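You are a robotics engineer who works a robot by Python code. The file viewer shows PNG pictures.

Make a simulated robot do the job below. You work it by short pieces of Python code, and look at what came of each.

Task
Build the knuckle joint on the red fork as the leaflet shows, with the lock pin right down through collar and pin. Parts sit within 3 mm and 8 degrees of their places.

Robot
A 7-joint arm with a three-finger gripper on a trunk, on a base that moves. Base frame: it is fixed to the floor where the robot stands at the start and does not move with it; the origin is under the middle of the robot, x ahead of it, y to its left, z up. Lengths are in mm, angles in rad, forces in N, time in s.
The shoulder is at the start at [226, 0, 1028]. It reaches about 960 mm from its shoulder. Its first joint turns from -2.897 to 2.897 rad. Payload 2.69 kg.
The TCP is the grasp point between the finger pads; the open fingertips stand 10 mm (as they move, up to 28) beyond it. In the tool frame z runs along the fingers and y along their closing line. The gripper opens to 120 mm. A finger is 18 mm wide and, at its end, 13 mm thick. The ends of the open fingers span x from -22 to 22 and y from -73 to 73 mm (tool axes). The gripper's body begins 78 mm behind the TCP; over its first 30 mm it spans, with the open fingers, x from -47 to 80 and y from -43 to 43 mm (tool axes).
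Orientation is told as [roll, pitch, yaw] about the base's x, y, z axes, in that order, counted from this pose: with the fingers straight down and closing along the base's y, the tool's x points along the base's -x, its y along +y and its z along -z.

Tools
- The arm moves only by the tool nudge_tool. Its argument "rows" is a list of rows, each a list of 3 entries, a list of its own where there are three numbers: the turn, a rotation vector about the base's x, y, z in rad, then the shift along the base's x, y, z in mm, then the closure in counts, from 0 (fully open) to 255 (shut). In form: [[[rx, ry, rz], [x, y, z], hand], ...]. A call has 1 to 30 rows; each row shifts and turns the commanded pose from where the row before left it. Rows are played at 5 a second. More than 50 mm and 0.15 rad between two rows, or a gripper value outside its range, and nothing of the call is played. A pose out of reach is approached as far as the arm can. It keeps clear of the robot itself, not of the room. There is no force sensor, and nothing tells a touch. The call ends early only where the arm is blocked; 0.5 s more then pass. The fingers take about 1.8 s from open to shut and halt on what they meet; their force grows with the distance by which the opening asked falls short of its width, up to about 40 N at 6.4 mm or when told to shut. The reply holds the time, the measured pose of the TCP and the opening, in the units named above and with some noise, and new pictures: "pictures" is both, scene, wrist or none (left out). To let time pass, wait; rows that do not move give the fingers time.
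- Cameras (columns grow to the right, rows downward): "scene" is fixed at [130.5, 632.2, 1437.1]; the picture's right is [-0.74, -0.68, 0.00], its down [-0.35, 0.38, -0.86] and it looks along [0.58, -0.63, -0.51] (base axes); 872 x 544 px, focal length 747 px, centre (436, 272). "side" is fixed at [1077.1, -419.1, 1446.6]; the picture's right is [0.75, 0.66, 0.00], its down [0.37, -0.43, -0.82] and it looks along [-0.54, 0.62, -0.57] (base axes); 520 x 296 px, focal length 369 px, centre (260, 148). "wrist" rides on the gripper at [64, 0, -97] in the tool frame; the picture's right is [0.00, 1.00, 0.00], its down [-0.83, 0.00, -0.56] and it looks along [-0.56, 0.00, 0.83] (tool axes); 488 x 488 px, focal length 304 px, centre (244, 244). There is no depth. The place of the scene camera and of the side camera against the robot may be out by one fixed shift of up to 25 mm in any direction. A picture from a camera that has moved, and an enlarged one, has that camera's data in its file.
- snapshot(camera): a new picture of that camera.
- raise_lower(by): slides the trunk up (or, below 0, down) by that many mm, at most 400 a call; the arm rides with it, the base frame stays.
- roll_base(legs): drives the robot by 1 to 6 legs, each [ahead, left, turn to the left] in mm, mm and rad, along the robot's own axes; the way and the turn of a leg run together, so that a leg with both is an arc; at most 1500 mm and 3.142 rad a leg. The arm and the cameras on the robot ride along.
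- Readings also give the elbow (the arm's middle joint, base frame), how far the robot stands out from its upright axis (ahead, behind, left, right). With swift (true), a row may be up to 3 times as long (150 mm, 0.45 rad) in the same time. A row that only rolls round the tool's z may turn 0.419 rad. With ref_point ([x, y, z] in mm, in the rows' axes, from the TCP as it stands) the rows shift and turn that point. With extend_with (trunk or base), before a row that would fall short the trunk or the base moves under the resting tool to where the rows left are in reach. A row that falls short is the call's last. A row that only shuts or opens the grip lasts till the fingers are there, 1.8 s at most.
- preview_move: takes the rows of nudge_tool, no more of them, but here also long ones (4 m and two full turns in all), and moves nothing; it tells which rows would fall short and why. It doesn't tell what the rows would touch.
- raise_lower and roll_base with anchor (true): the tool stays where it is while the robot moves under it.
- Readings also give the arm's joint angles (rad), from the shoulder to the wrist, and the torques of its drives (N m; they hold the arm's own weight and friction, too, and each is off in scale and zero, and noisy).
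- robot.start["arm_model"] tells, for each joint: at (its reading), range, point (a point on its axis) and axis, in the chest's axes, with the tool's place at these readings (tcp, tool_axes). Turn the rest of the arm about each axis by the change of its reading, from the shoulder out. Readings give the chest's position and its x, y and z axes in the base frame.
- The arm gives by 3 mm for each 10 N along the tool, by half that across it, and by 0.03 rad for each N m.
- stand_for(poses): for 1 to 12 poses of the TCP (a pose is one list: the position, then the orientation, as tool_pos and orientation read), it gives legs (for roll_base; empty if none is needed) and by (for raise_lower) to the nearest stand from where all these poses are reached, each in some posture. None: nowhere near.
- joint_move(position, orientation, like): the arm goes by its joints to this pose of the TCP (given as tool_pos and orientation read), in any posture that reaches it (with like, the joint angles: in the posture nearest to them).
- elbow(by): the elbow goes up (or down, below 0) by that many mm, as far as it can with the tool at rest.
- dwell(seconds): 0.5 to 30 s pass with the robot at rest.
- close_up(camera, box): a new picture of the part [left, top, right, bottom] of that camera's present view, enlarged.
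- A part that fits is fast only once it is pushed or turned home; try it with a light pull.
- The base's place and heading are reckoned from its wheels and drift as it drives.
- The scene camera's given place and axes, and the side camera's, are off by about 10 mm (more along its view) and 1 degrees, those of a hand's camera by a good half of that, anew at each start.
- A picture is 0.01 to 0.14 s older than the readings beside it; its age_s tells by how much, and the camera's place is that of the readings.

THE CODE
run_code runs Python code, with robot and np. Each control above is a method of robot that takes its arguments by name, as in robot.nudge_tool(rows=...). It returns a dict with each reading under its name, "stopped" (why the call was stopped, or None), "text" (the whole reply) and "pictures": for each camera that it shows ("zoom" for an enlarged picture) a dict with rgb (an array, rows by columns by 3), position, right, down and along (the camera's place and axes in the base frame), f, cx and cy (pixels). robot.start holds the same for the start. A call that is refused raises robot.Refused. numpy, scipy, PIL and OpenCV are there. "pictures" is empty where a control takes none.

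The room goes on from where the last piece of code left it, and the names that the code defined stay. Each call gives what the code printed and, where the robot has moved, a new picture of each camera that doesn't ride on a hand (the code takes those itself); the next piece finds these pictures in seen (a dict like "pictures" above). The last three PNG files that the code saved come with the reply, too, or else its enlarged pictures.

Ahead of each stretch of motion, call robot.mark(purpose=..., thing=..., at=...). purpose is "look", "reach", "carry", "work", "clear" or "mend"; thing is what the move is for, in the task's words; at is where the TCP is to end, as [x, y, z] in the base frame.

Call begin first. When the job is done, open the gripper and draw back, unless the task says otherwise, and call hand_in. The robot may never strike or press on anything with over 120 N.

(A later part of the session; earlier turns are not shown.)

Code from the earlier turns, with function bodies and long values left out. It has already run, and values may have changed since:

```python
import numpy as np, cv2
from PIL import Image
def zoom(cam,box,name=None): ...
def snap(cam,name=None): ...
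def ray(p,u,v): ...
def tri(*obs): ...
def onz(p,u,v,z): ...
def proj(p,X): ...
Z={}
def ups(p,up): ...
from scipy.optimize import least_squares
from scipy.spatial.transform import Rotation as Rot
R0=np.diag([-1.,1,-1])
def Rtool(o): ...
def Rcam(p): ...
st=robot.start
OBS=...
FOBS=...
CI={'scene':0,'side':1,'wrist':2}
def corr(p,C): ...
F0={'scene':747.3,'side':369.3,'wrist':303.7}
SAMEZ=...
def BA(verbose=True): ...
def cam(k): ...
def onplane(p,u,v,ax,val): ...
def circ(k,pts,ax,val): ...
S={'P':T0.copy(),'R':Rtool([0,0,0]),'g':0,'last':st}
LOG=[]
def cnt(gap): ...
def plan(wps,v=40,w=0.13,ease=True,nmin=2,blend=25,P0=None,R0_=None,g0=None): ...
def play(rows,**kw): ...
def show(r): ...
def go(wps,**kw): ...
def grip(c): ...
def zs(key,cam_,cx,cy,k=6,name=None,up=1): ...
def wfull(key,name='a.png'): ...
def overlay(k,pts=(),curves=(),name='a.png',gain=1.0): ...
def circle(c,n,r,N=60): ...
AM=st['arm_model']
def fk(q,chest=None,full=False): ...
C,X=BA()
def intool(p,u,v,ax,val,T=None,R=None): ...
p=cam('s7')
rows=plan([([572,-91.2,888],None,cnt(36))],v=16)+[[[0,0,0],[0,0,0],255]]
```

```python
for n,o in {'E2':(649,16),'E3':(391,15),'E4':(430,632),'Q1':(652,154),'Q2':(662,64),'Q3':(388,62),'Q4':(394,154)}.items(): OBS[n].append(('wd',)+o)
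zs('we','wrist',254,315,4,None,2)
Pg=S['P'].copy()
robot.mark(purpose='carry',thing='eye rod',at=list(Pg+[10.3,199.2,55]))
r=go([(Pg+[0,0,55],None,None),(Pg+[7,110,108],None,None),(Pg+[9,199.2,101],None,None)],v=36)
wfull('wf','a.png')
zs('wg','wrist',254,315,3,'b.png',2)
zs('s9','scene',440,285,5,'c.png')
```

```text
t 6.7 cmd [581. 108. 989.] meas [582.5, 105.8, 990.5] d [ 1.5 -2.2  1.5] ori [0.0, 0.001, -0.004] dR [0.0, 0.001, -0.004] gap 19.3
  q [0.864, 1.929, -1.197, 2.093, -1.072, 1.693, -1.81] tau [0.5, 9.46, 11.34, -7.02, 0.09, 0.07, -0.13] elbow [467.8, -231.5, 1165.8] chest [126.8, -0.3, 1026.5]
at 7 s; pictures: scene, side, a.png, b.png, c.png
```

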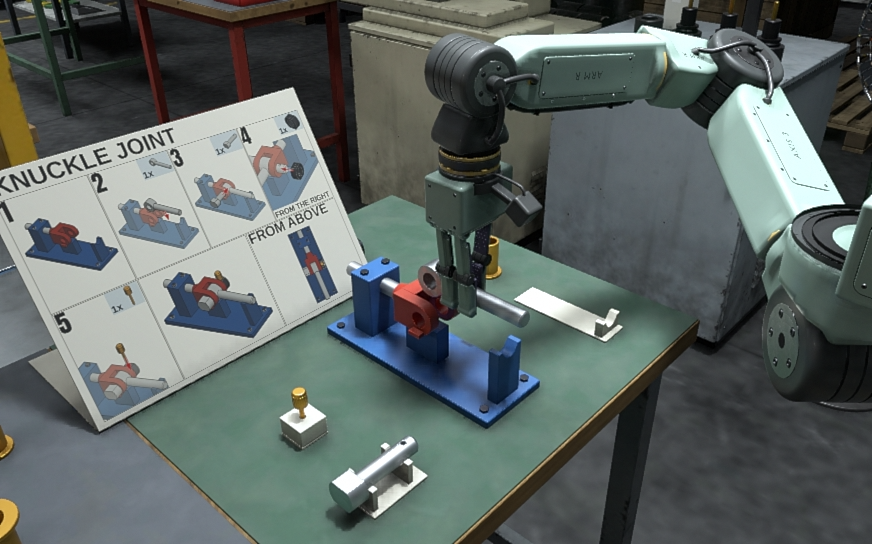

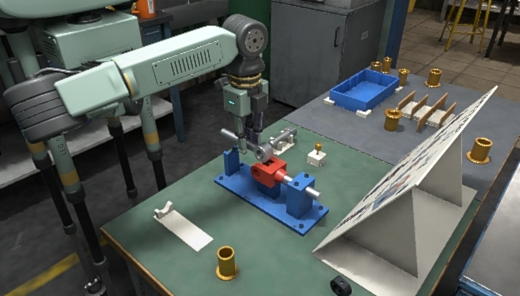

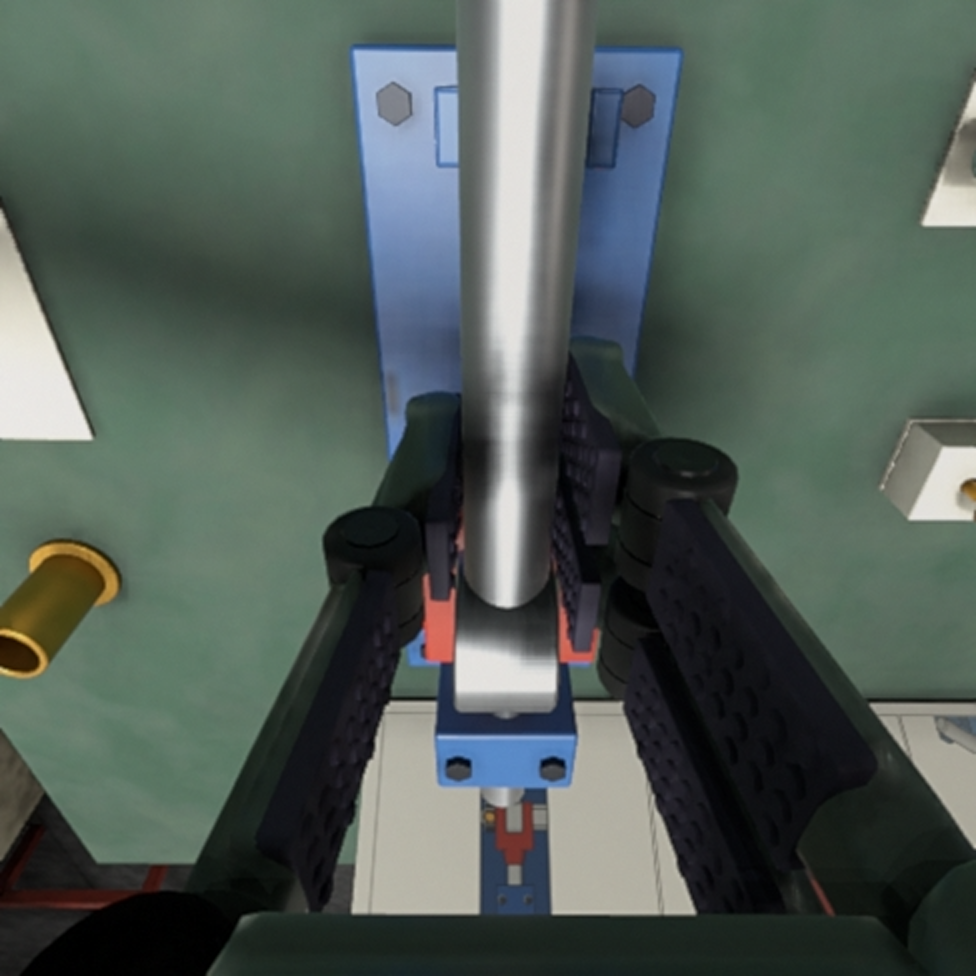

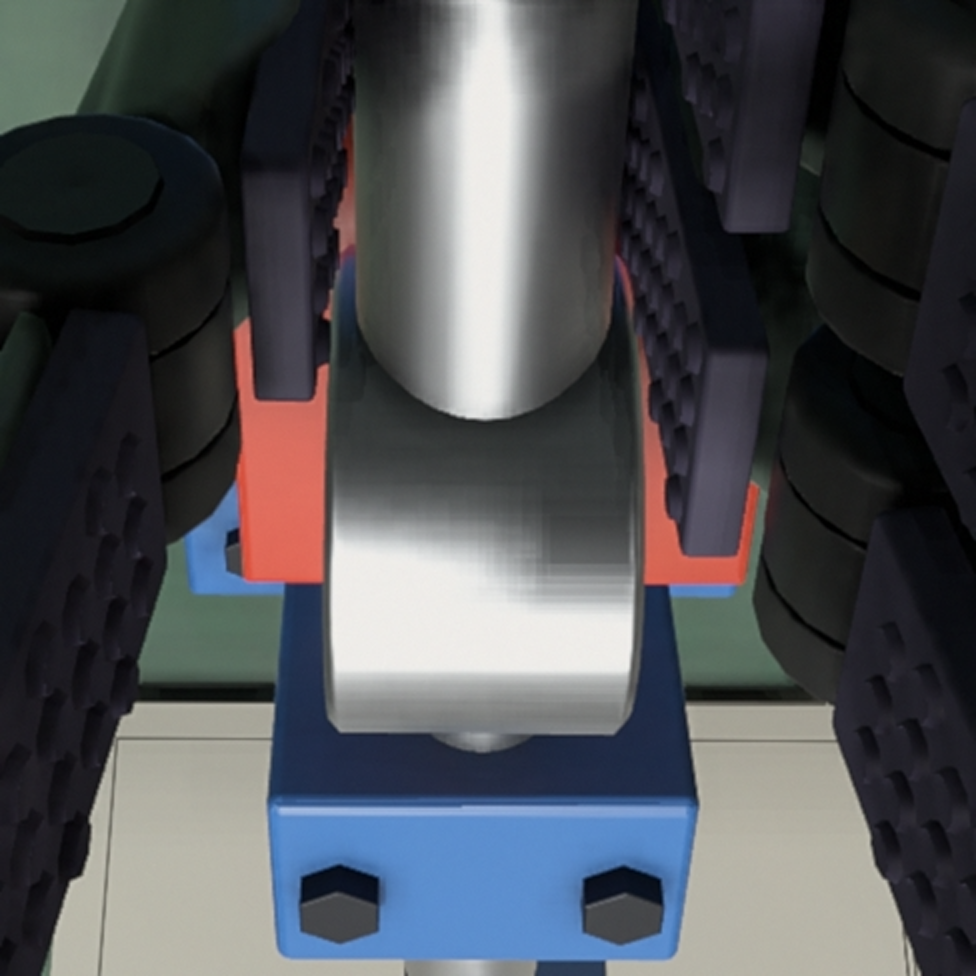

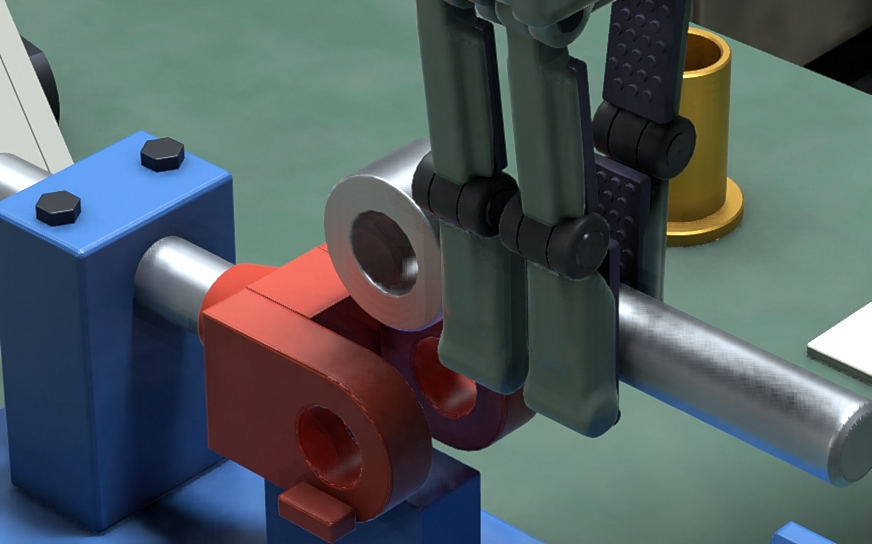

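```python
for n,o in {'B6':(394,104),'B5':(638,106),'P2':(351,45),'P3':(683,49),'V3':(435,87),'V4':(438,166),'V2':(622,90),'V1':(615,167),'K4':(908,519),'BU':(16,652),'E1':(94,440)}.items(): OBS[n].append(('wf',)+o)
for n,o in {'F2':(244,581),'F1':(742,585),'B2':(339,916),'B1':(624,918),'P4':(191,593),'P1':(733,597)}.items(): OBS[n].append(('wg',)+o)
OBS['K4']=[o for o in OBS['K4'] if o[0]!='z6']
OBS['B4']=[o for o in OBS['B4'] if o[0]!='w2']
for k in Z: Z[k].setdefault('pose',0)
# tool pose at the start: mean of reading and FK
for k in Z:
    if Z[k]['pose']==0: Z[k]['T']=np.array([483.9,-181.9,1000.1]);Z[k]['R']=Rtool([0.0005,0.0003,0.0005])
PN={}
def corr(p,C,PN_=None):
    PN_=PN if PN_ is None else PN_
    c=C[CI[p['cam']]].copy()
    if p['cam']=='wrist' and p['pose'] in PN_: c=c+PN_[p['pose']]
    R=p.get('_R')
    if R is None: R=p['_R']=Rcam(p)
    R2=R@Rot.from_rotvec(c[3:]).as_matrix()
    q=dict(p);q['position']=np.array(p['position'])+R@c[:3];q['right'],q['down'],q['along']=R2.T
    return q
def BA(verbose=True,sp=0.5,sr=0.0015):
    global PN
    names=[n for n in OBS if len(OBS[n])>=2]
    keys=sorted(set([o[0] for n in names for o in OBS[n]]+[o[0] for o in FOBS]))
    poses=sorted(set(Z[k]['pose'] for k in keys if Z[k]['cam']=='wrist'));m=len(poses)
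    X0=np.array([X[n] if n in X else tri(*[(cam(k),u,v) for k,u,v in OBS[n]])[0] for n in names])
    x0=np.r_[C.ravel(),[-8,18,-3],[60,10,-37,9,13],np.zeros(6*m),X0.ravel()]
    by={k:[(i,u,v) for i,n in enumerate(names) for kk,u,v in OBS[n] if kk==k] for k in keys}
    def res(x,det=False):
        C=x[:18].reshape(3,6);sh=x[18:21];g,zt,zr,hw,xf=x[21:26];pn=dict(zip(poses,x[26:26+6*m].reshape(-1,6)));XX=x[26+6*m:].reshape(-1,3)
        Q={k:corr(Z[k],C,pn) for k in keys}
        r=[];lab=[]
        for k in keys:
            if not by[k]: continue
            a=np.array(by[k]);s=max(2.0,0.3*Q[k]['f']/F0[Q[k]['cam']])
            r+=list(((proj(Q[k],XX[a[:,0].astype(int)])-a[:,1:])/s).ravel())
            if det: lab+=[(names[int(i)],k) for i in a[:,0] for _ in (0,1)]
        for k,u,v,f,e,t in FOBS:
            P=np.array([f*xf+e*hw,g if f else -g,zt if t else zr])
            s=7 if Q[k]['cam']=='wrist' else 3
            r+=list((proj(Q[k],Z[k]['T']+Z[k]['R']@P)[0]-[u,v])/s);lab+=[('fing',k,f,e,t)]*2
        n1=len(r)
        for cm,kk in (('scene','s1'),('side','d1')):
            c=C[CI[cm]];Rc=Z[kk]['_R']
            r+=list((c[:3]-Rc.T@sh)/[6,6,12])+list(c[3:]/0.012)
        r+=list(sh/12)+list(C[2,:3]/[3.5,3.5,6])+list(C[2,3:]/0.007)
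        r+=[(g-60)/0.7,(zt-10)/1,(hw-9)/0.7,(xf-13)/0.7]
        for p_ in poses: r+=list(pn[p_][:3]/sp)+list(pn[p_][3:]/sr)
        for gp in SAMEZ:
            zz=np.array([XX[names.index(n),2] for n in gp if n in names]);r+=list((zz-zz.mean())/0.3)
        if det: return np.array(r),lab,n1
        return np.array(r)
    s=least_squares(res,x0,x_scale='jac',loss='soft_l1',f_scale=1.5,max_nfev=30)
    x=s.x;r,lab,n1=res(x,True);PN=dict(zip(poses,x[26:26+6*m].reshape(-1,6)))
    if verbose:
        print('cost',s.cost,len(r));print(np.round(x[:18].reshape(3,6),4).tolist());print(x[18:26])
        print([(lab[i],float(round(r[i],1))) for i in range(n1) if abs(r[i])>1.8])
        for p_ in PN: print('pose',p_,np.round(PN[p_][:3],2),np.round(PN[p_][3:],4).tolist())
    return x[:18].reshape(3,6),dict(zip(names,x[26+6*m:].reshape(-1,3)))
C,X=BA()
for n in ('B1','B2','B3','B4','B5','B6','F1','F2','F3','F4','V1','V2','V3','V4','M1','LK','CH','PH'): print(n,X[n])
zs('d9','side',255,152,5,'b.png',2)
zs('s10','scene',475,297,6,'c.png')
zs('wh','wrist',260,70,3.3,'a.png',2)
```

```text
cost 31.69864377622183 377
[[-6.0779, 16.3897, -16.3848, 0.0004, -0.0097, 0.0044], [9.108, -6.472, 17.3008, 0.0065, -0.0048, 0.0024], [-5.8543, -3.4983, -0.5557, -0.0016, 0.0034, -0.0058]]
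[ -6.02  17.24  -5.16  60.48   9.84 -36.79   8.82  12.58]
[(('BU', 'wf'), -2.9), (('fing', 'w5', -1, -1, 0), -1.9)]
pose 0 [ 0.36 -0.05 -0.39] [0.0001, 0.0009, 0.0007]
pose 1 [0.16 0.24 0.2 ] [-0.0003, 0.0001, 0.0001]
pose 2 [-0.5  -0.21  0.14] [0.0003, -0.0003, -0.0003]
pose 3 [-0.15 -0.04  0.01] [-0.0001, -0.0005, -0.0008]
B1 [735.16 128.52 952.54]
B2 [735.09  92.38 952.52]
B3 [767.63 147.64 866.43]
B4 [767.4   73.18 866.24]
B5 [522.2  147.2  866.49]
B6 [522.14  72.99 866.47]
F1 [674.35 137.47 950.45]
F2 [674.5   82.96 950.38]
F3 [653.36  97.89 950.36]
F4 [652.64 122.47 950.44]
V1 [531.85 130.16 932.57]
V2 [517.45 129.9  932.59]
V3 [517.29  90.65 932.54]
V4 [531.8   90.37 932.54]
M1 [ 434.24 -202.33  850.16]
LK [653.72 300.53 911.9 ]
CH [909.53  -2.18 881.58]
PH [532.26 265.23 890.35]
at 7 s; pictures: b.png, c.png, a.png
```

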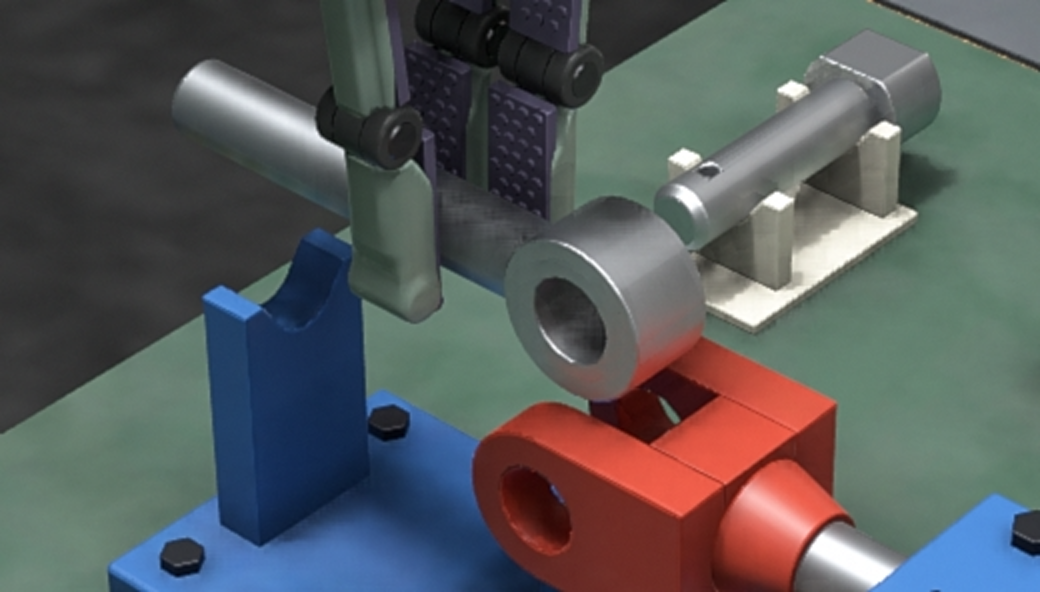

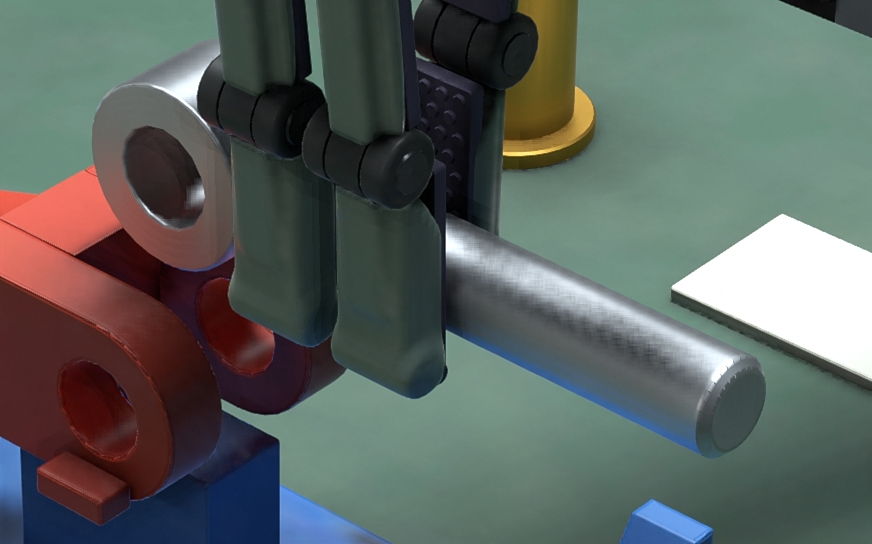

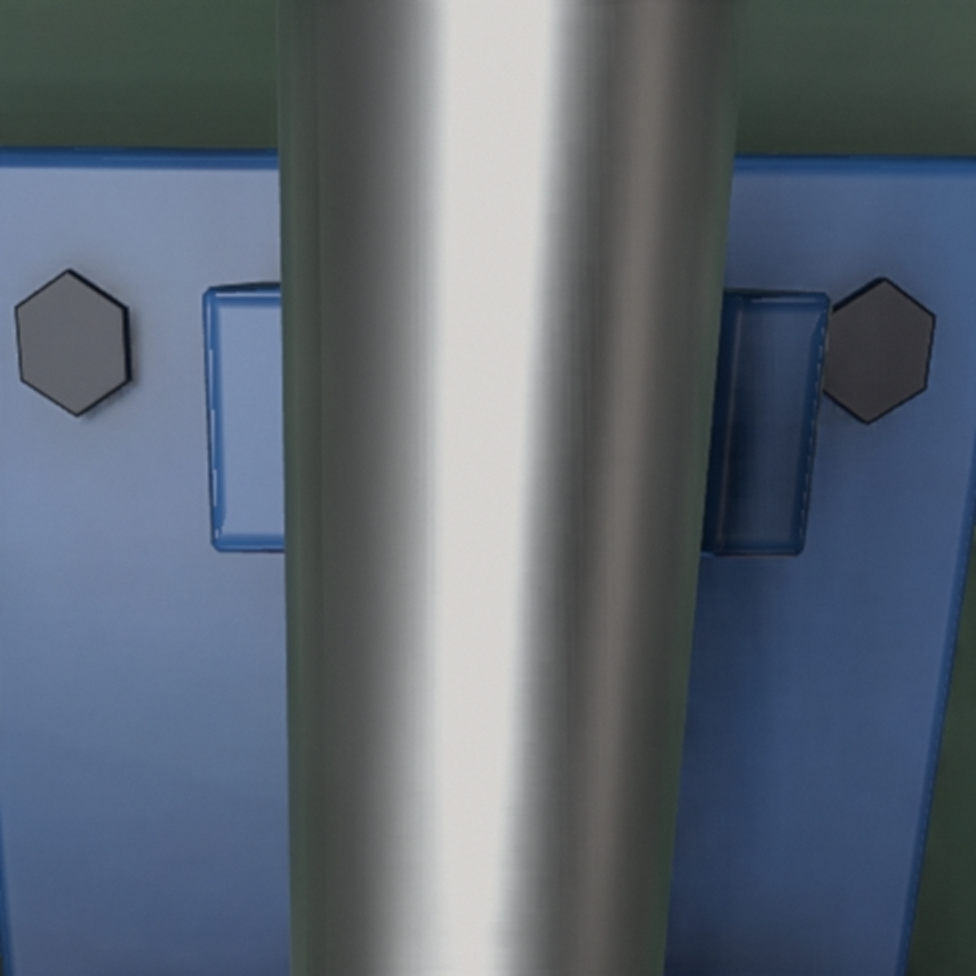

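```python
def dcurve(p,cu,uv):
    q=proj(p,cu);a=q[:-1];d=q[1:]-a;out=[]
    for x in np.array(uv,float):
        t=np.clip(((x-a)*d).sum(1)/np.maximum((d*d).sum(1),1e-9),0,1);e=x-(a+t[:,None]*d);i=np.argmin((e*e).sum(1))
        out.append(np.sign(d[i,0]*e[i,1]-d[i,1]*e[i,0])*np.linalg.norm(e[i]))
    mmpp=np.linalg.norm(np.mean(cu,0)-p['position'])/p['f']
    return np.array(out)*mmpp
def dcyl(p,c,n,r,uv):
    out=[]
    for u,v in uv:
        o,d=ray(p,u,v);m=np.cross(d,n);m/=np.linalg.norm(m);out.append(abs((o-c)@m)-r)
    return np.array(out)
def dpt(p,P,uv):
    return (proj(p,P)[0]-uv)*np.linalg.norm(P-p['position'])/p['f']
def fit(f,x0,names=None):
    s=least_squares(lambda x:np.concatenate([np.atleast_1d(a) for a in f(x)]),x0,x_scale='jac',loss='soft_l1',f_scale=0.4)
    print('fit',np.round(s.x,3).tolist());print(' res',[np.round(np.atleast_1d(a),1).tolist() for a in f(s.x)]);return s.x
def f(x):
    c=x[:3];R=Rot.from_rotvec(x[3:6]).as_matrix();Ro,w,rh,rr=x[6:10];ex,ey=R[:,0],R[:,1]
    return [dcurve(cam('s10'),circle(c+w*ey,ey,Ro-.3),[(92,125),(102,95),(130,83),(165,92),(105,185),(135,235),(195,270)]),
     dcurve(cam('s10'),circle(c+w*ey,ey,rh),[(124,150),(146,126),(175,136),(203,180),(200,218),(184,228),(150,210),(130,180)]),
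     dcurve(cam('d9'),circle(c-w*ey,ey,Ro-.3),[(506,285),(520,250),(545,239),(590,255),(625,300),(637,355),(625,390),(598,399),(555,385),(520,340)]),
     dcurve(cam('d9'),circle(c-w*ey,ey,rh),[(534,297),(553,277),(585,291),(606,330),(600,356),(585,364),(552,346)]),
     2*dcurve(cam('wg'),circle(c-w*ey,ey,Ro-.6),[(325,560),(327,420)]),2*dcurve(cam('wg'),circle(c+w*ey,ey,Ro-.6),[(644,560),(642,420)]),
     2*dcyl(cam('wg'),c,ey,Ro,[(345,733),(615,734)]),
     2*dcyl(cam('wg'),c,ex,rr,[(357,100),(358,300),(632,30),(612,300)]),2*dcyl(cam('wh'),c,ex,rr,[(279,20),(290,950),(740,20),(666,950)]),
     dcyl(cam('s10'),c,ex,rr,[(460,220),(740,353),(450,333),(700,453)]),dcyl(cam('d9'),c,ex,rr,[(230,63),(320,108),(185,127),(345,217)])]
xe=fit(f,[630,109,977,0,0,0,19.5,11.7,10.8,9.7])
def fork():
    yp=X['F1'][1];ym=X['F2'][1];yi=X['F3'][1]
    def f(x):
        c=lambda y:[x[0],y,x[1]]
        return [dcurve(cam('s2'),circle(c(yp),[0,1,0],x[2]),[(267,250),(292,222),(325,238),(346,280),(343,308),(322,323),(290,306),(272,277)]),
        dcurve(cam('s2'),circle(c(yi),[0,1,0],x[2]),[(406,168),(430,139),(460,153),(484,200),(480,225),(460,238),(428,220)]),
        dcurve(cam('d2'),circle(c(ym),[0,1,0],x[2]),[(530,328),(551,306),(585,322),(607,362),(605,392),(588,405),(552,386),(535,355)]),
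        dcurve(cam('s2'),circle(c(yp),[0,1,0],x[3]),[(307,190),(345,220),(372,265),(383,310),(377,340),(360,358)]),
        dcurve(cam('d2'),circle(c(ym),[0,1,0],x[3]),[(501,305),(512,277),(503,340),(520,378),(548,410)])]
    x=fit(f,[632,931,11,19.5]);return np.array([x[0],(yp+ym)/2,x[1]])
FC=fork();print(FC,FC-xe[:3])
```

```text
fit [631.996, 106.853, 976.082, -0.005, -0.003, -0.003, 19.818, 11.746, 10.705, 9.874]
 res [[0.1, 0.6, 0.2, -0.1, -0.7, -0.4, 0.3], [0.1, -0.1, 0.2, 0.2, 0.3, 0.2, -0.4, -0.3], [0.5, 0.6, -0.1, -0.8, -0.6, -0.0, -0.2, 0.2, -0.4, 0.2], [0.1, 0.2, -0.1, -0.1, 0.2, 0.0, -0.0], [0.5, 0.5], [-0.0, -0.2], [-0.1, -0.1], [-0.3, -0.1, -0.3, 0.3], [0.1, 0.3, -0.4, 0.2], [-0.5, -0.6, 0.6, 0.1], [0.6, 0.3, -1.7, 0.2]]
fit [632.514, 930.686, 11.027, 19.72]
 res [[0.4, -0.3, 0.0, -0.3, -0.8, 0.2, 0.7, 0.6], [-0.2, 0.0, 0.1, -0.2, -0.5, -0.1, -0.1], [-0.3, -0.4, -0.3, 0.4, 0.7, -0.2, -0.5, -0.1], [-0.4, -0.1, -0.0, 0.2, 0.1, 0.0], [0.1, -0.4, -0.0, 0.1, 0.5]]
[632.51 110.21 930.69] [  0.52   3.36 -45.4 ]
at 7 s; pictures: none, as the robot has not moved
```

```python
r=go([(S['P']+[-0.3,3.2,-4.5],Rot.from_rotvec([0.002,0.001,0.002]).as_matrix()@S['R'],None)],nmin=2)
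zs('wi','wrist',254,315,3,'b.png',2)
zs('s11','scene',440,300,6,'c.png')
zs('d11','side',262,160,6,'a.png',2)
print(Z['wi']['position']-Z['wg']['position'],np.round(Rot.from_matrix(Rcam(Z['wi'])@Rcam(Z['wg']).T).as_rotvec(),4).tolist())
```

```text
t 7.3 cmd [580.7 111.2 984.5] meas [584.8, 109.4, 984.6] d [ 4.1 -1.8  0.1] ori [-0.001, 0.003, -0.002] dR [-0.003, 0.002, -0.004] gap 19.3
  q [0.852, 1.927, -1.213, 2.096, -1.079, 1.684, -1.803] tau [0.39, 9.06, 11.51, -6.62, -0.09, -0.01, -0.02] elbow [466.7, -229.7, 1163.2] chest [126.7, -0.2, 1026.6]
[ 0.8  2.5 -5.2] [-0.0021, 0.0012, 0.001]
at 7 s; pictures: scene, side, b.png, c.png, a.png
```

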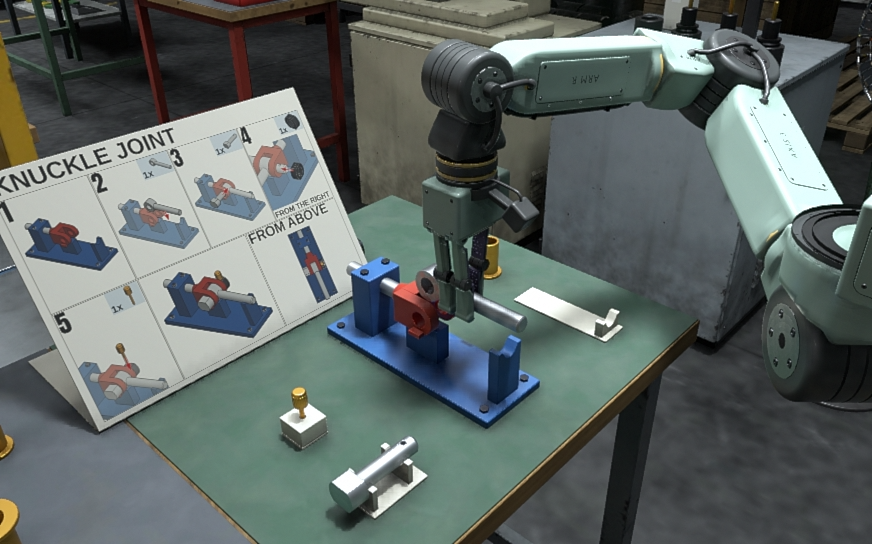

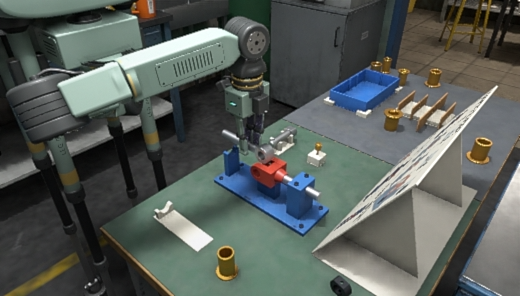

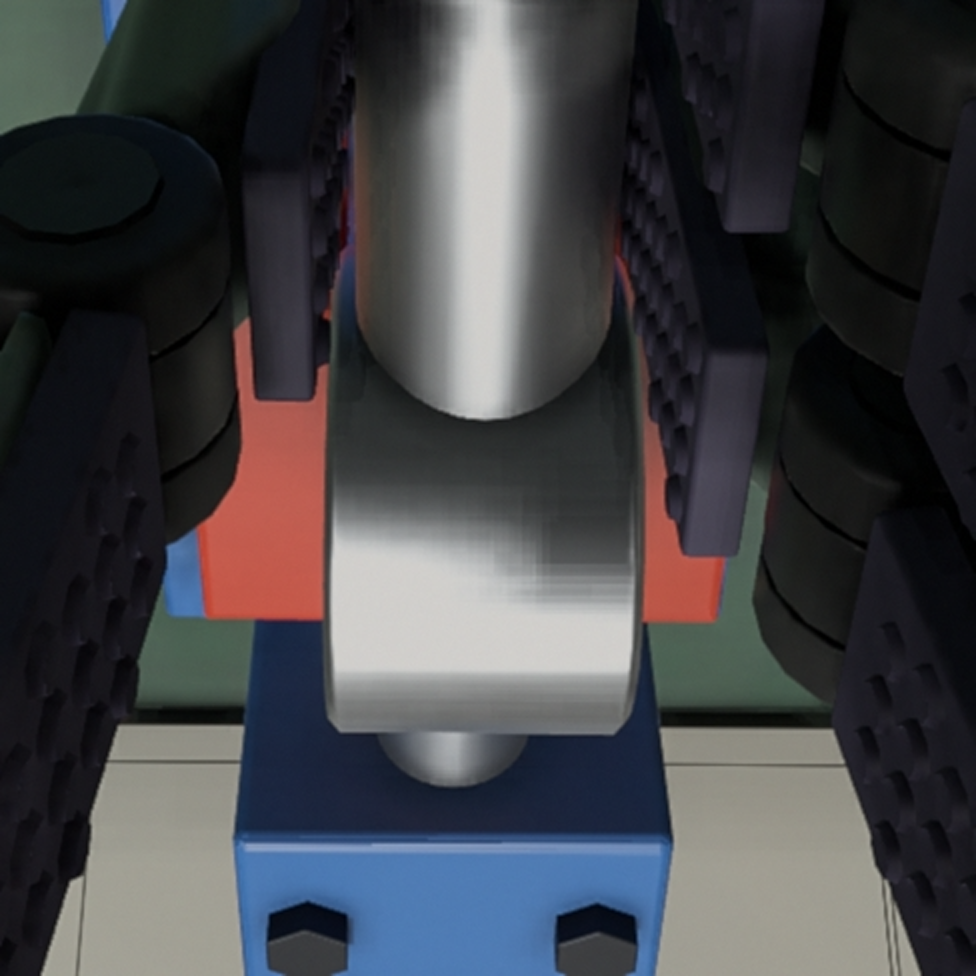

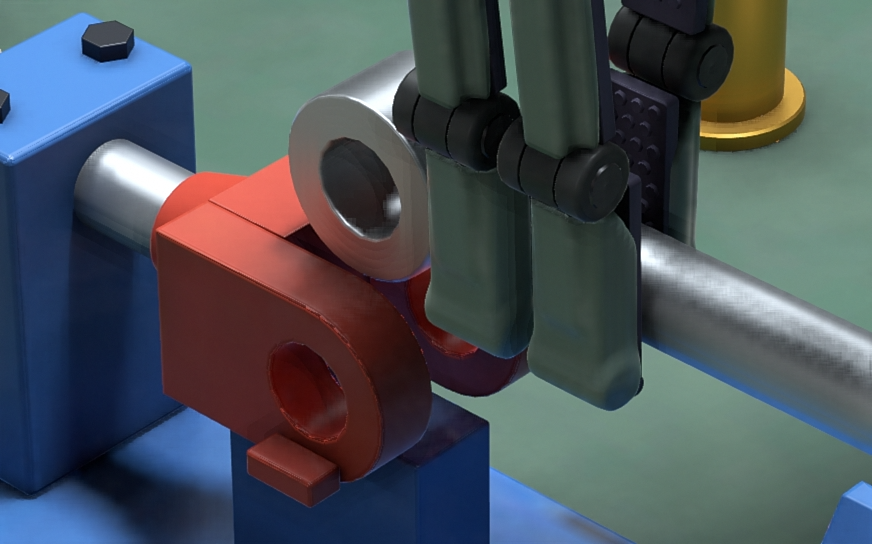

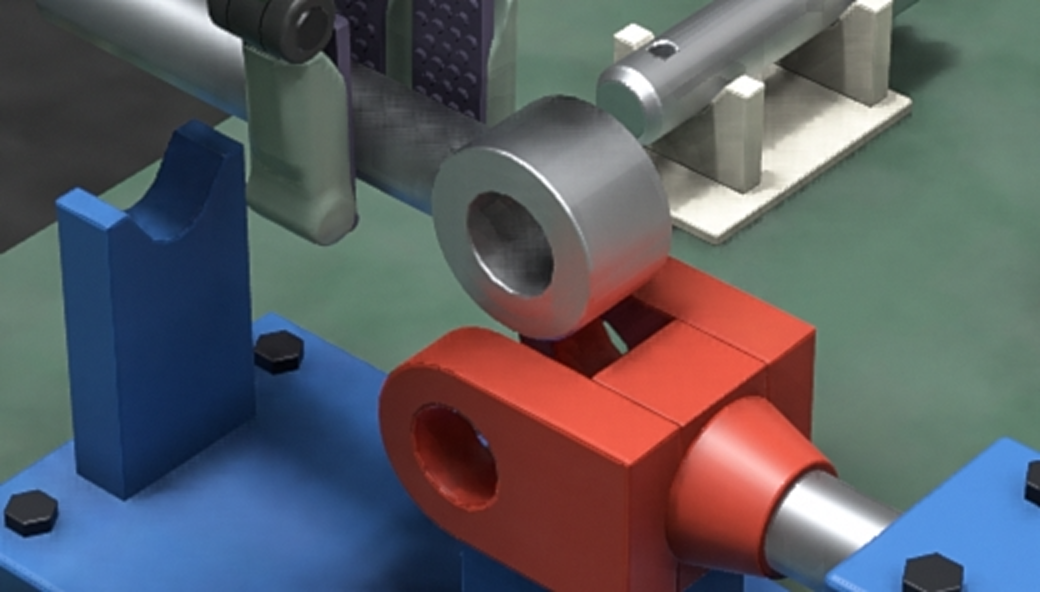

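```python
def locate(obs,sp=0.8,sr=0.002):
    pose=Z[obs[0][0]]['pose']
    def f(x):
        r=[]
        for k,n,u,v in obs:
            q=corr(Z[k],C,{pose:x});r+=list(dpt(q,X[n] if isinstance(n,str) else np.array(n),[u,v])/0.25)
        return np.r_[r,x[:3]/sp,x[3:]/sr]
    s=least_squares(f,np.zeros(6),x_scale='jac',loss='soft_l1',f_scale=1.5);PN[pose]=s.x
    print('locate',np.round(s.x[:3],2),np.round(s.x[3:],4).tolist(),np.round(s.fun[:-6]*.25,1).tolist())
def camT(k):
    q=cam(k);return np.array(q['position']),np.c_[q['right'],q['down'],q['along']]
def ride(k0,k1,P,R=np.eye(3)):
    p0,r0=camT(k0);p1,r1=camT(k1);D=r1@r0.T
    return p1+D@(P-p0),D@R
locate([('wi','F2',206,618),('wi','F1',719,622),('wi','B2',307,955),('wi','B1',596,957),('wi','P4',168,615)])
P,R=ride('wg','wi',xe[:3],Rot.from_rotvec(xe[3:6]).as_matrix());print(P,FC-P,np.round(Rot.from_matrix(R).as_rotvec(),4).tolist())
def f(x):
    c=x[:3];ey=R[:,1];Ro,w,rh,rr=xe[6:10]
    return [dcurve(cam('s11'),circle(c+w*ey,ey,Ro-.3),[(289,140),(299,108),(327,95),(362,104),(302,197),(332,247),(392,281)]),
     dcurve(cam('s11'),circle(c+w*ey,ey,rh),[(320,162),(343,138),(372,148),(400,192),(397,230),(381,241),(347,222),(327,192)]),
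     dcurve(cam('d11'),circle(c-w*ey,ey,rh),[(466,215),(488,191),(523,207),(552,252),(546,286),(529,297),(487,273)])]
x=fit(f,P);print(FC-x)
```

```text
locate [ 0.59 -0.26  0.01] [-0.0006, 0.0016, -0.0014] [-0.0, -0.1, -0.3, -0.1, 0.0, 0.0, 0.3, 0.1, 0.0, 0.0]
[632.52 110.32 970.69] [ -0.01  -0.11 -40.  ] [-0.006, -0.0024, 0.0]
fit [632.074, 110.344, 970.929]
 res [[0.2, 0.6, 0.1, -0.1, -0.5, -0.2, 0.2], [0.4, -0.1, 0.1, 0.1, 0.2, 0.5, -0.2, -0.1], [0.1, -0.1, 0.1, -0.2, 0.1, -0.2, 0.1]]
[  0.44  -0.13 -40.24]
at 7 s; pictures: none, as the robot has not moved
```

```python
r=go([(S['P']+[-0.6,-0.1,-14],None,None)],v=6)
zs('wj','wrist',254,330,3,'b.png',2)
zs('s12','scene',440,300,6,'c.png')
```

```text
t 8.6 cmd [580.1 111.1 970.5] meas [582.5, 110.5, 971.2] d [ 2.4 -0.6  0.7] ori [-0.004, 0.0, -0.007] dR [-0.006, -0.001, -0.009] gap 19.3
  q [0.85, 1.915, -1.236, 2.115, -1.103, 1.665, -1.789] tau [-0.96, 8.73, 11.57, -6.23, 0.27, -0.49, -0.19] elbow [472.9, -229.3, 1160.0] chest [126.7, -0.5, 1026.6]
at 9 s; pictures: scene, side, b.png, c.png
```

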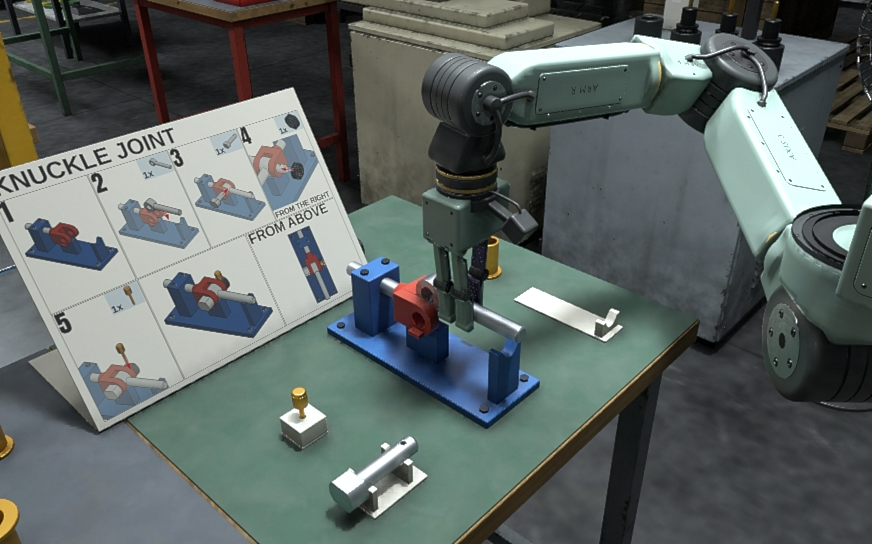

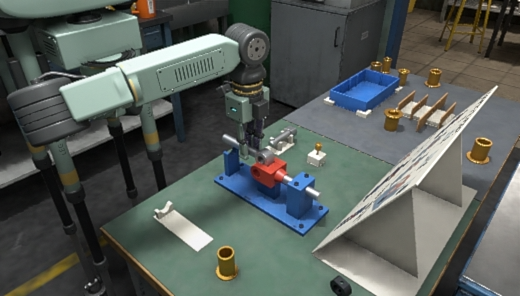

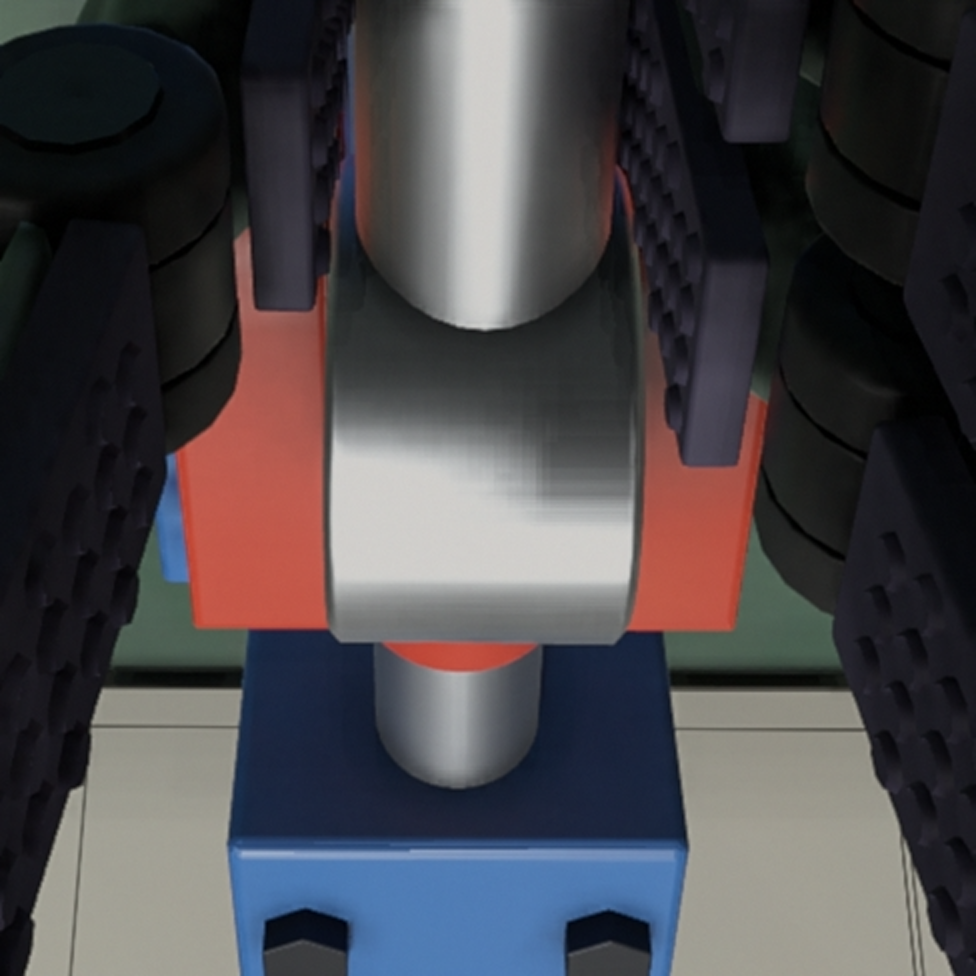

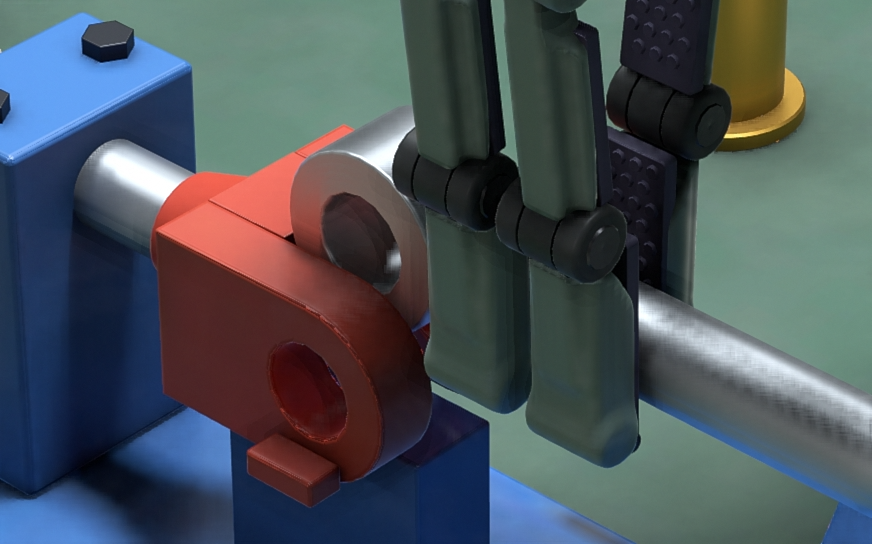

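```python
locate([('wj','F2',192,629),('wj','F1',737,631),('wj','P4',163,580)])
P,R=ride('wg','wj',xe[:3],Rot.from_rotvec(xe[3:6]).as_matrix());print(P,FC-P,np.round(Rot.from_matrix(R).as_rotvec(),4).tolist())
def f(x):
    c=np.array([x[0],P[1],x[1]]);ey=R[:,1];Ro,w,rh,rr=xe[6:10]
    return [dcurve(cam('s12'),circle(c+w*ey,ey,Ro-.3),[(290,196),(300,164),(328,151),(363,160)]),
     dcurve(cam('s12'),circle(c+w*ey,ey,rh),[(321,216),(344,193),(373,203),(401,247),(398,284),(328,247)])]
x=fit(f,P[[0,2]]);print(FC[[0,2]]-x)
def jac(q):
    T,R,pts=fk(q,full=True);J=np.zeros((6,7))
    for i in range(7):
        dq=np.array(q,float);dq[i]+=1e-5;T2,R2=fk(dq);J[:3,i]=(T2-T)/1e-5/1000;J[3:,i]=Rot.from_matrix(R2@R.T).as_rotvec()/1e-5
    return J
def wrench(i0,i1,off=(0,0,0)):
    a,b=LOG[i0][2],LOG[i1][2];J=jac(b['joint angles']);dt=np.array(b['joint torques'])-np.array(a['joint torques'])
    o=np.array(off)/1000.;Jp=J[:3]+np.cross(J[3:].T,o).T;w=1/np.array([.4,.4,.4,.4,.1,.1,.08])
    F=np.linalg.lstsq(Jp.T*w[:,None],dt*w,rcond=None)[0];return F,dt-Jp.T@F
print(wrench(-2,-1,(50,0,-25)))
for l in LOG: print(l[0],fk(l[2]['joint angles'],l[2]['chest position'])[0]-l[0],np.array(l[2]['tool_pos'])-l[0])
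```

```text
locate [ 0.14 -0.3   1.68] [-0.0006, 0.0017, -0.0009] [0.1, -0.1, -0.3, -0.1, 0.2, 0.1]
[633.04 110.55 957.62] [ -0.53  -0.34 -26.93] [-0.0069, -0.0062, -0.0064]
fit [631.988, 958.528]
 res [[0.2, 0.4, -0.0, -0.1], [0.3, -0.2, 0.2, 0.4, 0.4, -0.0]]
[  0.53 -27.84]
(array([-0.75,  2.28, -0.85]), array([-0.34,  0.  , -0.05, -0.08, -0.01,  0.04, -0.06]))
[572.  -90.9 930. ] [1.29 0.77 0.66] [ 0.4 -0.4  1.6]
[572.  -91.2 888. ] [0.83 0.17 1.6 ] [1.2 0.6 0.8]
[581. 108. 989.] [ 1.93 -2.46  0.9 ] [ 1.5 -2.2  1.5]
[580.7 111.2 984.5] [ 2.13 -1.89 -0.41] [ 4.1 -1.8  0.1]
[580.1 111.1 970.5] [ 2.93 -1.14  1.33] [ 2.4 -0.6  0.7]
at 9 s; pictures: none, as the robot has not moved
```

```python
r=go([(S['P']+[-0.3,-1.0,-5],Rot.from_rotvec([0.002,0,0.003]).as_matrix()@S['R'],None),(S['P']+[-0.3,-1.1,-27.2],None,None)],v=8,blend=0)
print(wrench(3,-1,(0,0,-25)))
zs('wk','wrist',254,345,3,'b.png',2)
zs('s13','scene',440,315,6,'c.png')
zs('d13','side',258,168,6,'a.png',2)
```

```text
t 10.0 cmd [579.8 110.  943.3] meas [580.4, 110.0, 945.3] d [0.6 0.  2. ] ori [-0.001, 0.004, 0.001] dR [-0.005, 0.003, -0.004] gap 19.6
  q [0.852, 1.881, -1.285, 2.157, -1.154, 1.628, -1.782] tau [-1.14, 8.84, 11.9, -5.33, 0.16, -0.69, -0.08] elbow [477.3, -232.4, 1147.8] chest [126.6, -0.4, 1026.7]
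(array([-0.68,  2.92, -1.16]), array([-0.42,  0.24,  0.28,  0.89, -0.08,  0.03, -0.06]))
at 10 s; pictures: scene, side, b.png, c.png, a.png
```

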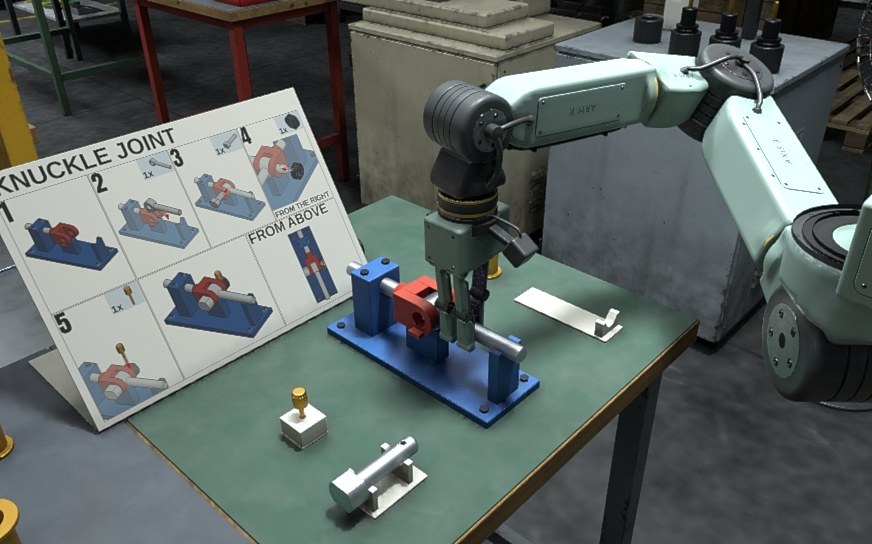

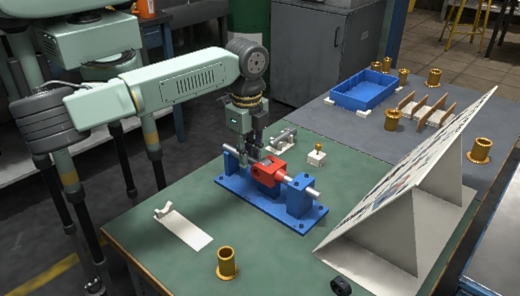

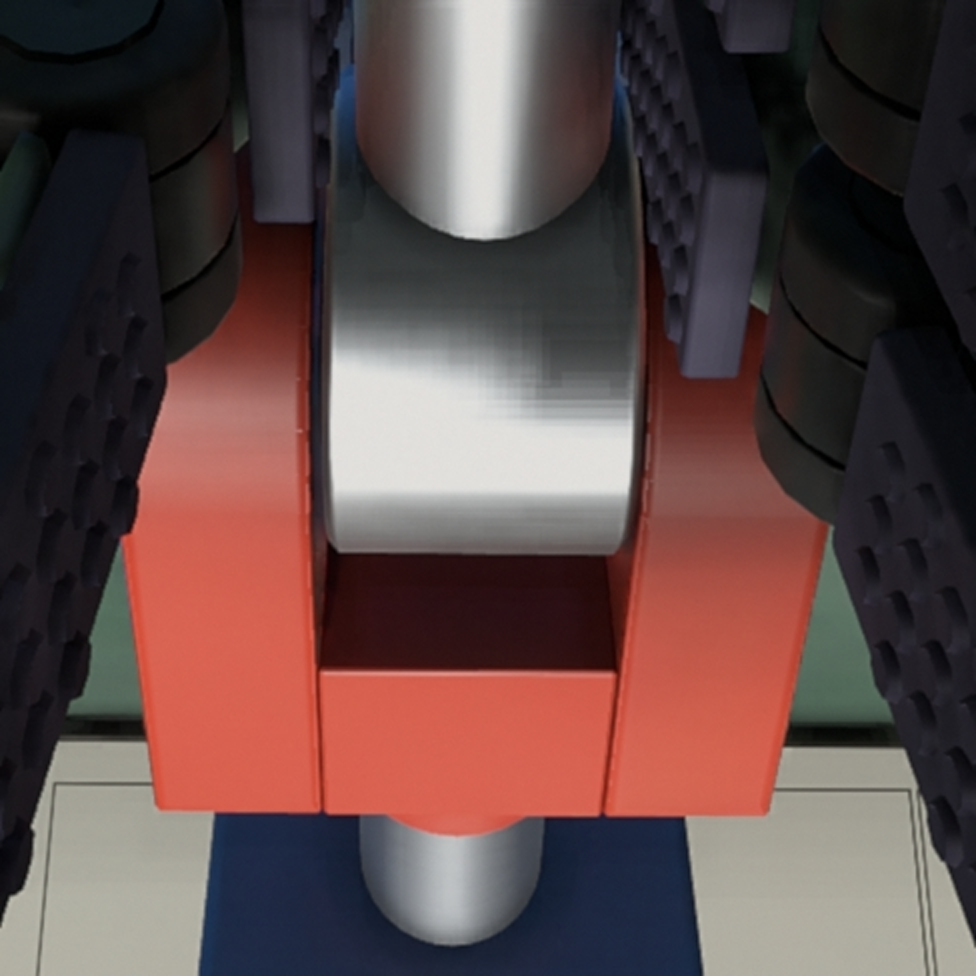

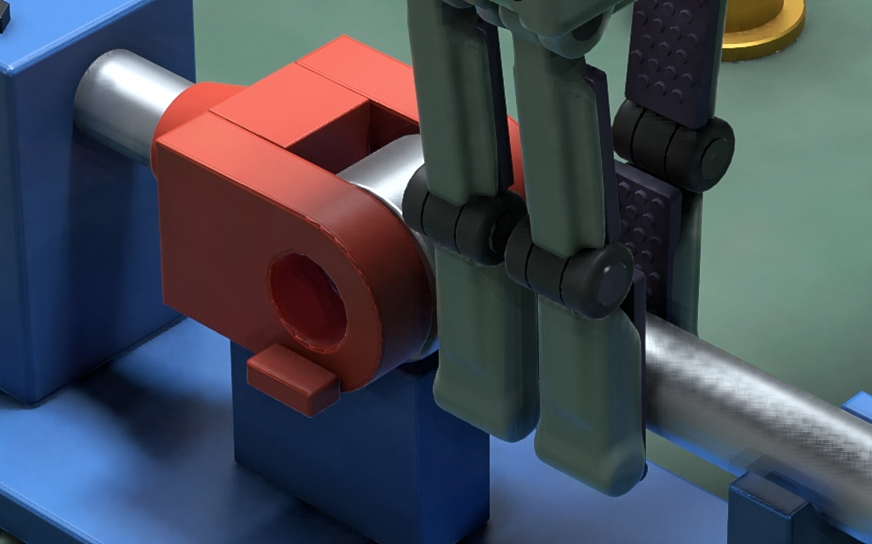

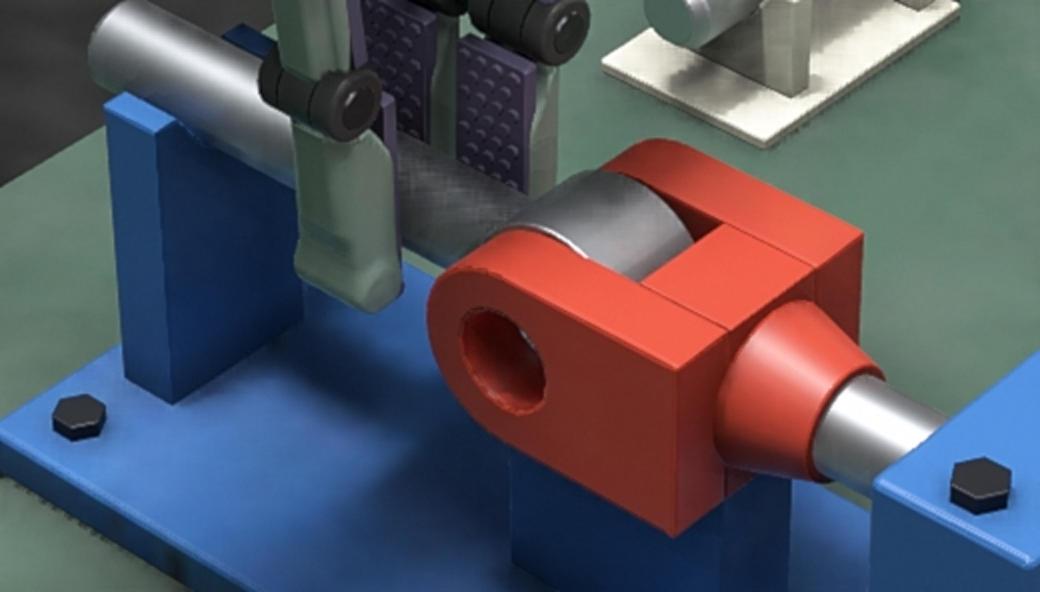

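```python
locate([('wk','F2',157,809),('wk','F1',769,815),('wk','F3',321,670),('wk','F4',616,672),('wk','F8',322,812),('wk','F7',605,814)])
P,R=ride('wg','wk',xe[:3],Rot.from_rotvec(xe[3:6]).as_matrix());print(P,FC-P,np.round(Rot.from_matrix(R).as_rotvec(),4).tolist())
print(fk(S['last']['joint angles'])[0]-fk(LOG[2][2]['joint angles'],LOG[2][2]['chest position'])[0]+xe[:3])
cs=[circle(FC+[0,y,0],[0,1,0],19.8) for y in (-11.5,12)]
zs('s14','scene',432,303,9,None);zs('d14','side',268,163,9,None,2)
overlay('s14',[],cs,'a.png');overlay('d14',[],cs,'b.png');overlay('wk',[],cs,'c.png')
```

```text
locate [0.94 0.21 0.17] [-0.0002, 0.0007, -0.0001] [0.1, 0.0, -0.1, 0.1, -0.0, 0.1, 0.2, -0.1, 0.0, -0.1, -0.1, -0.0]
[630.49 110.48 931.09] [ 2.02 -0.26 -0.41] [-0.0094, -0.0022, 0.0025]
[630.42 111.22 930.81]
at 10 s; pictures: a.png, b.png, c.png
```

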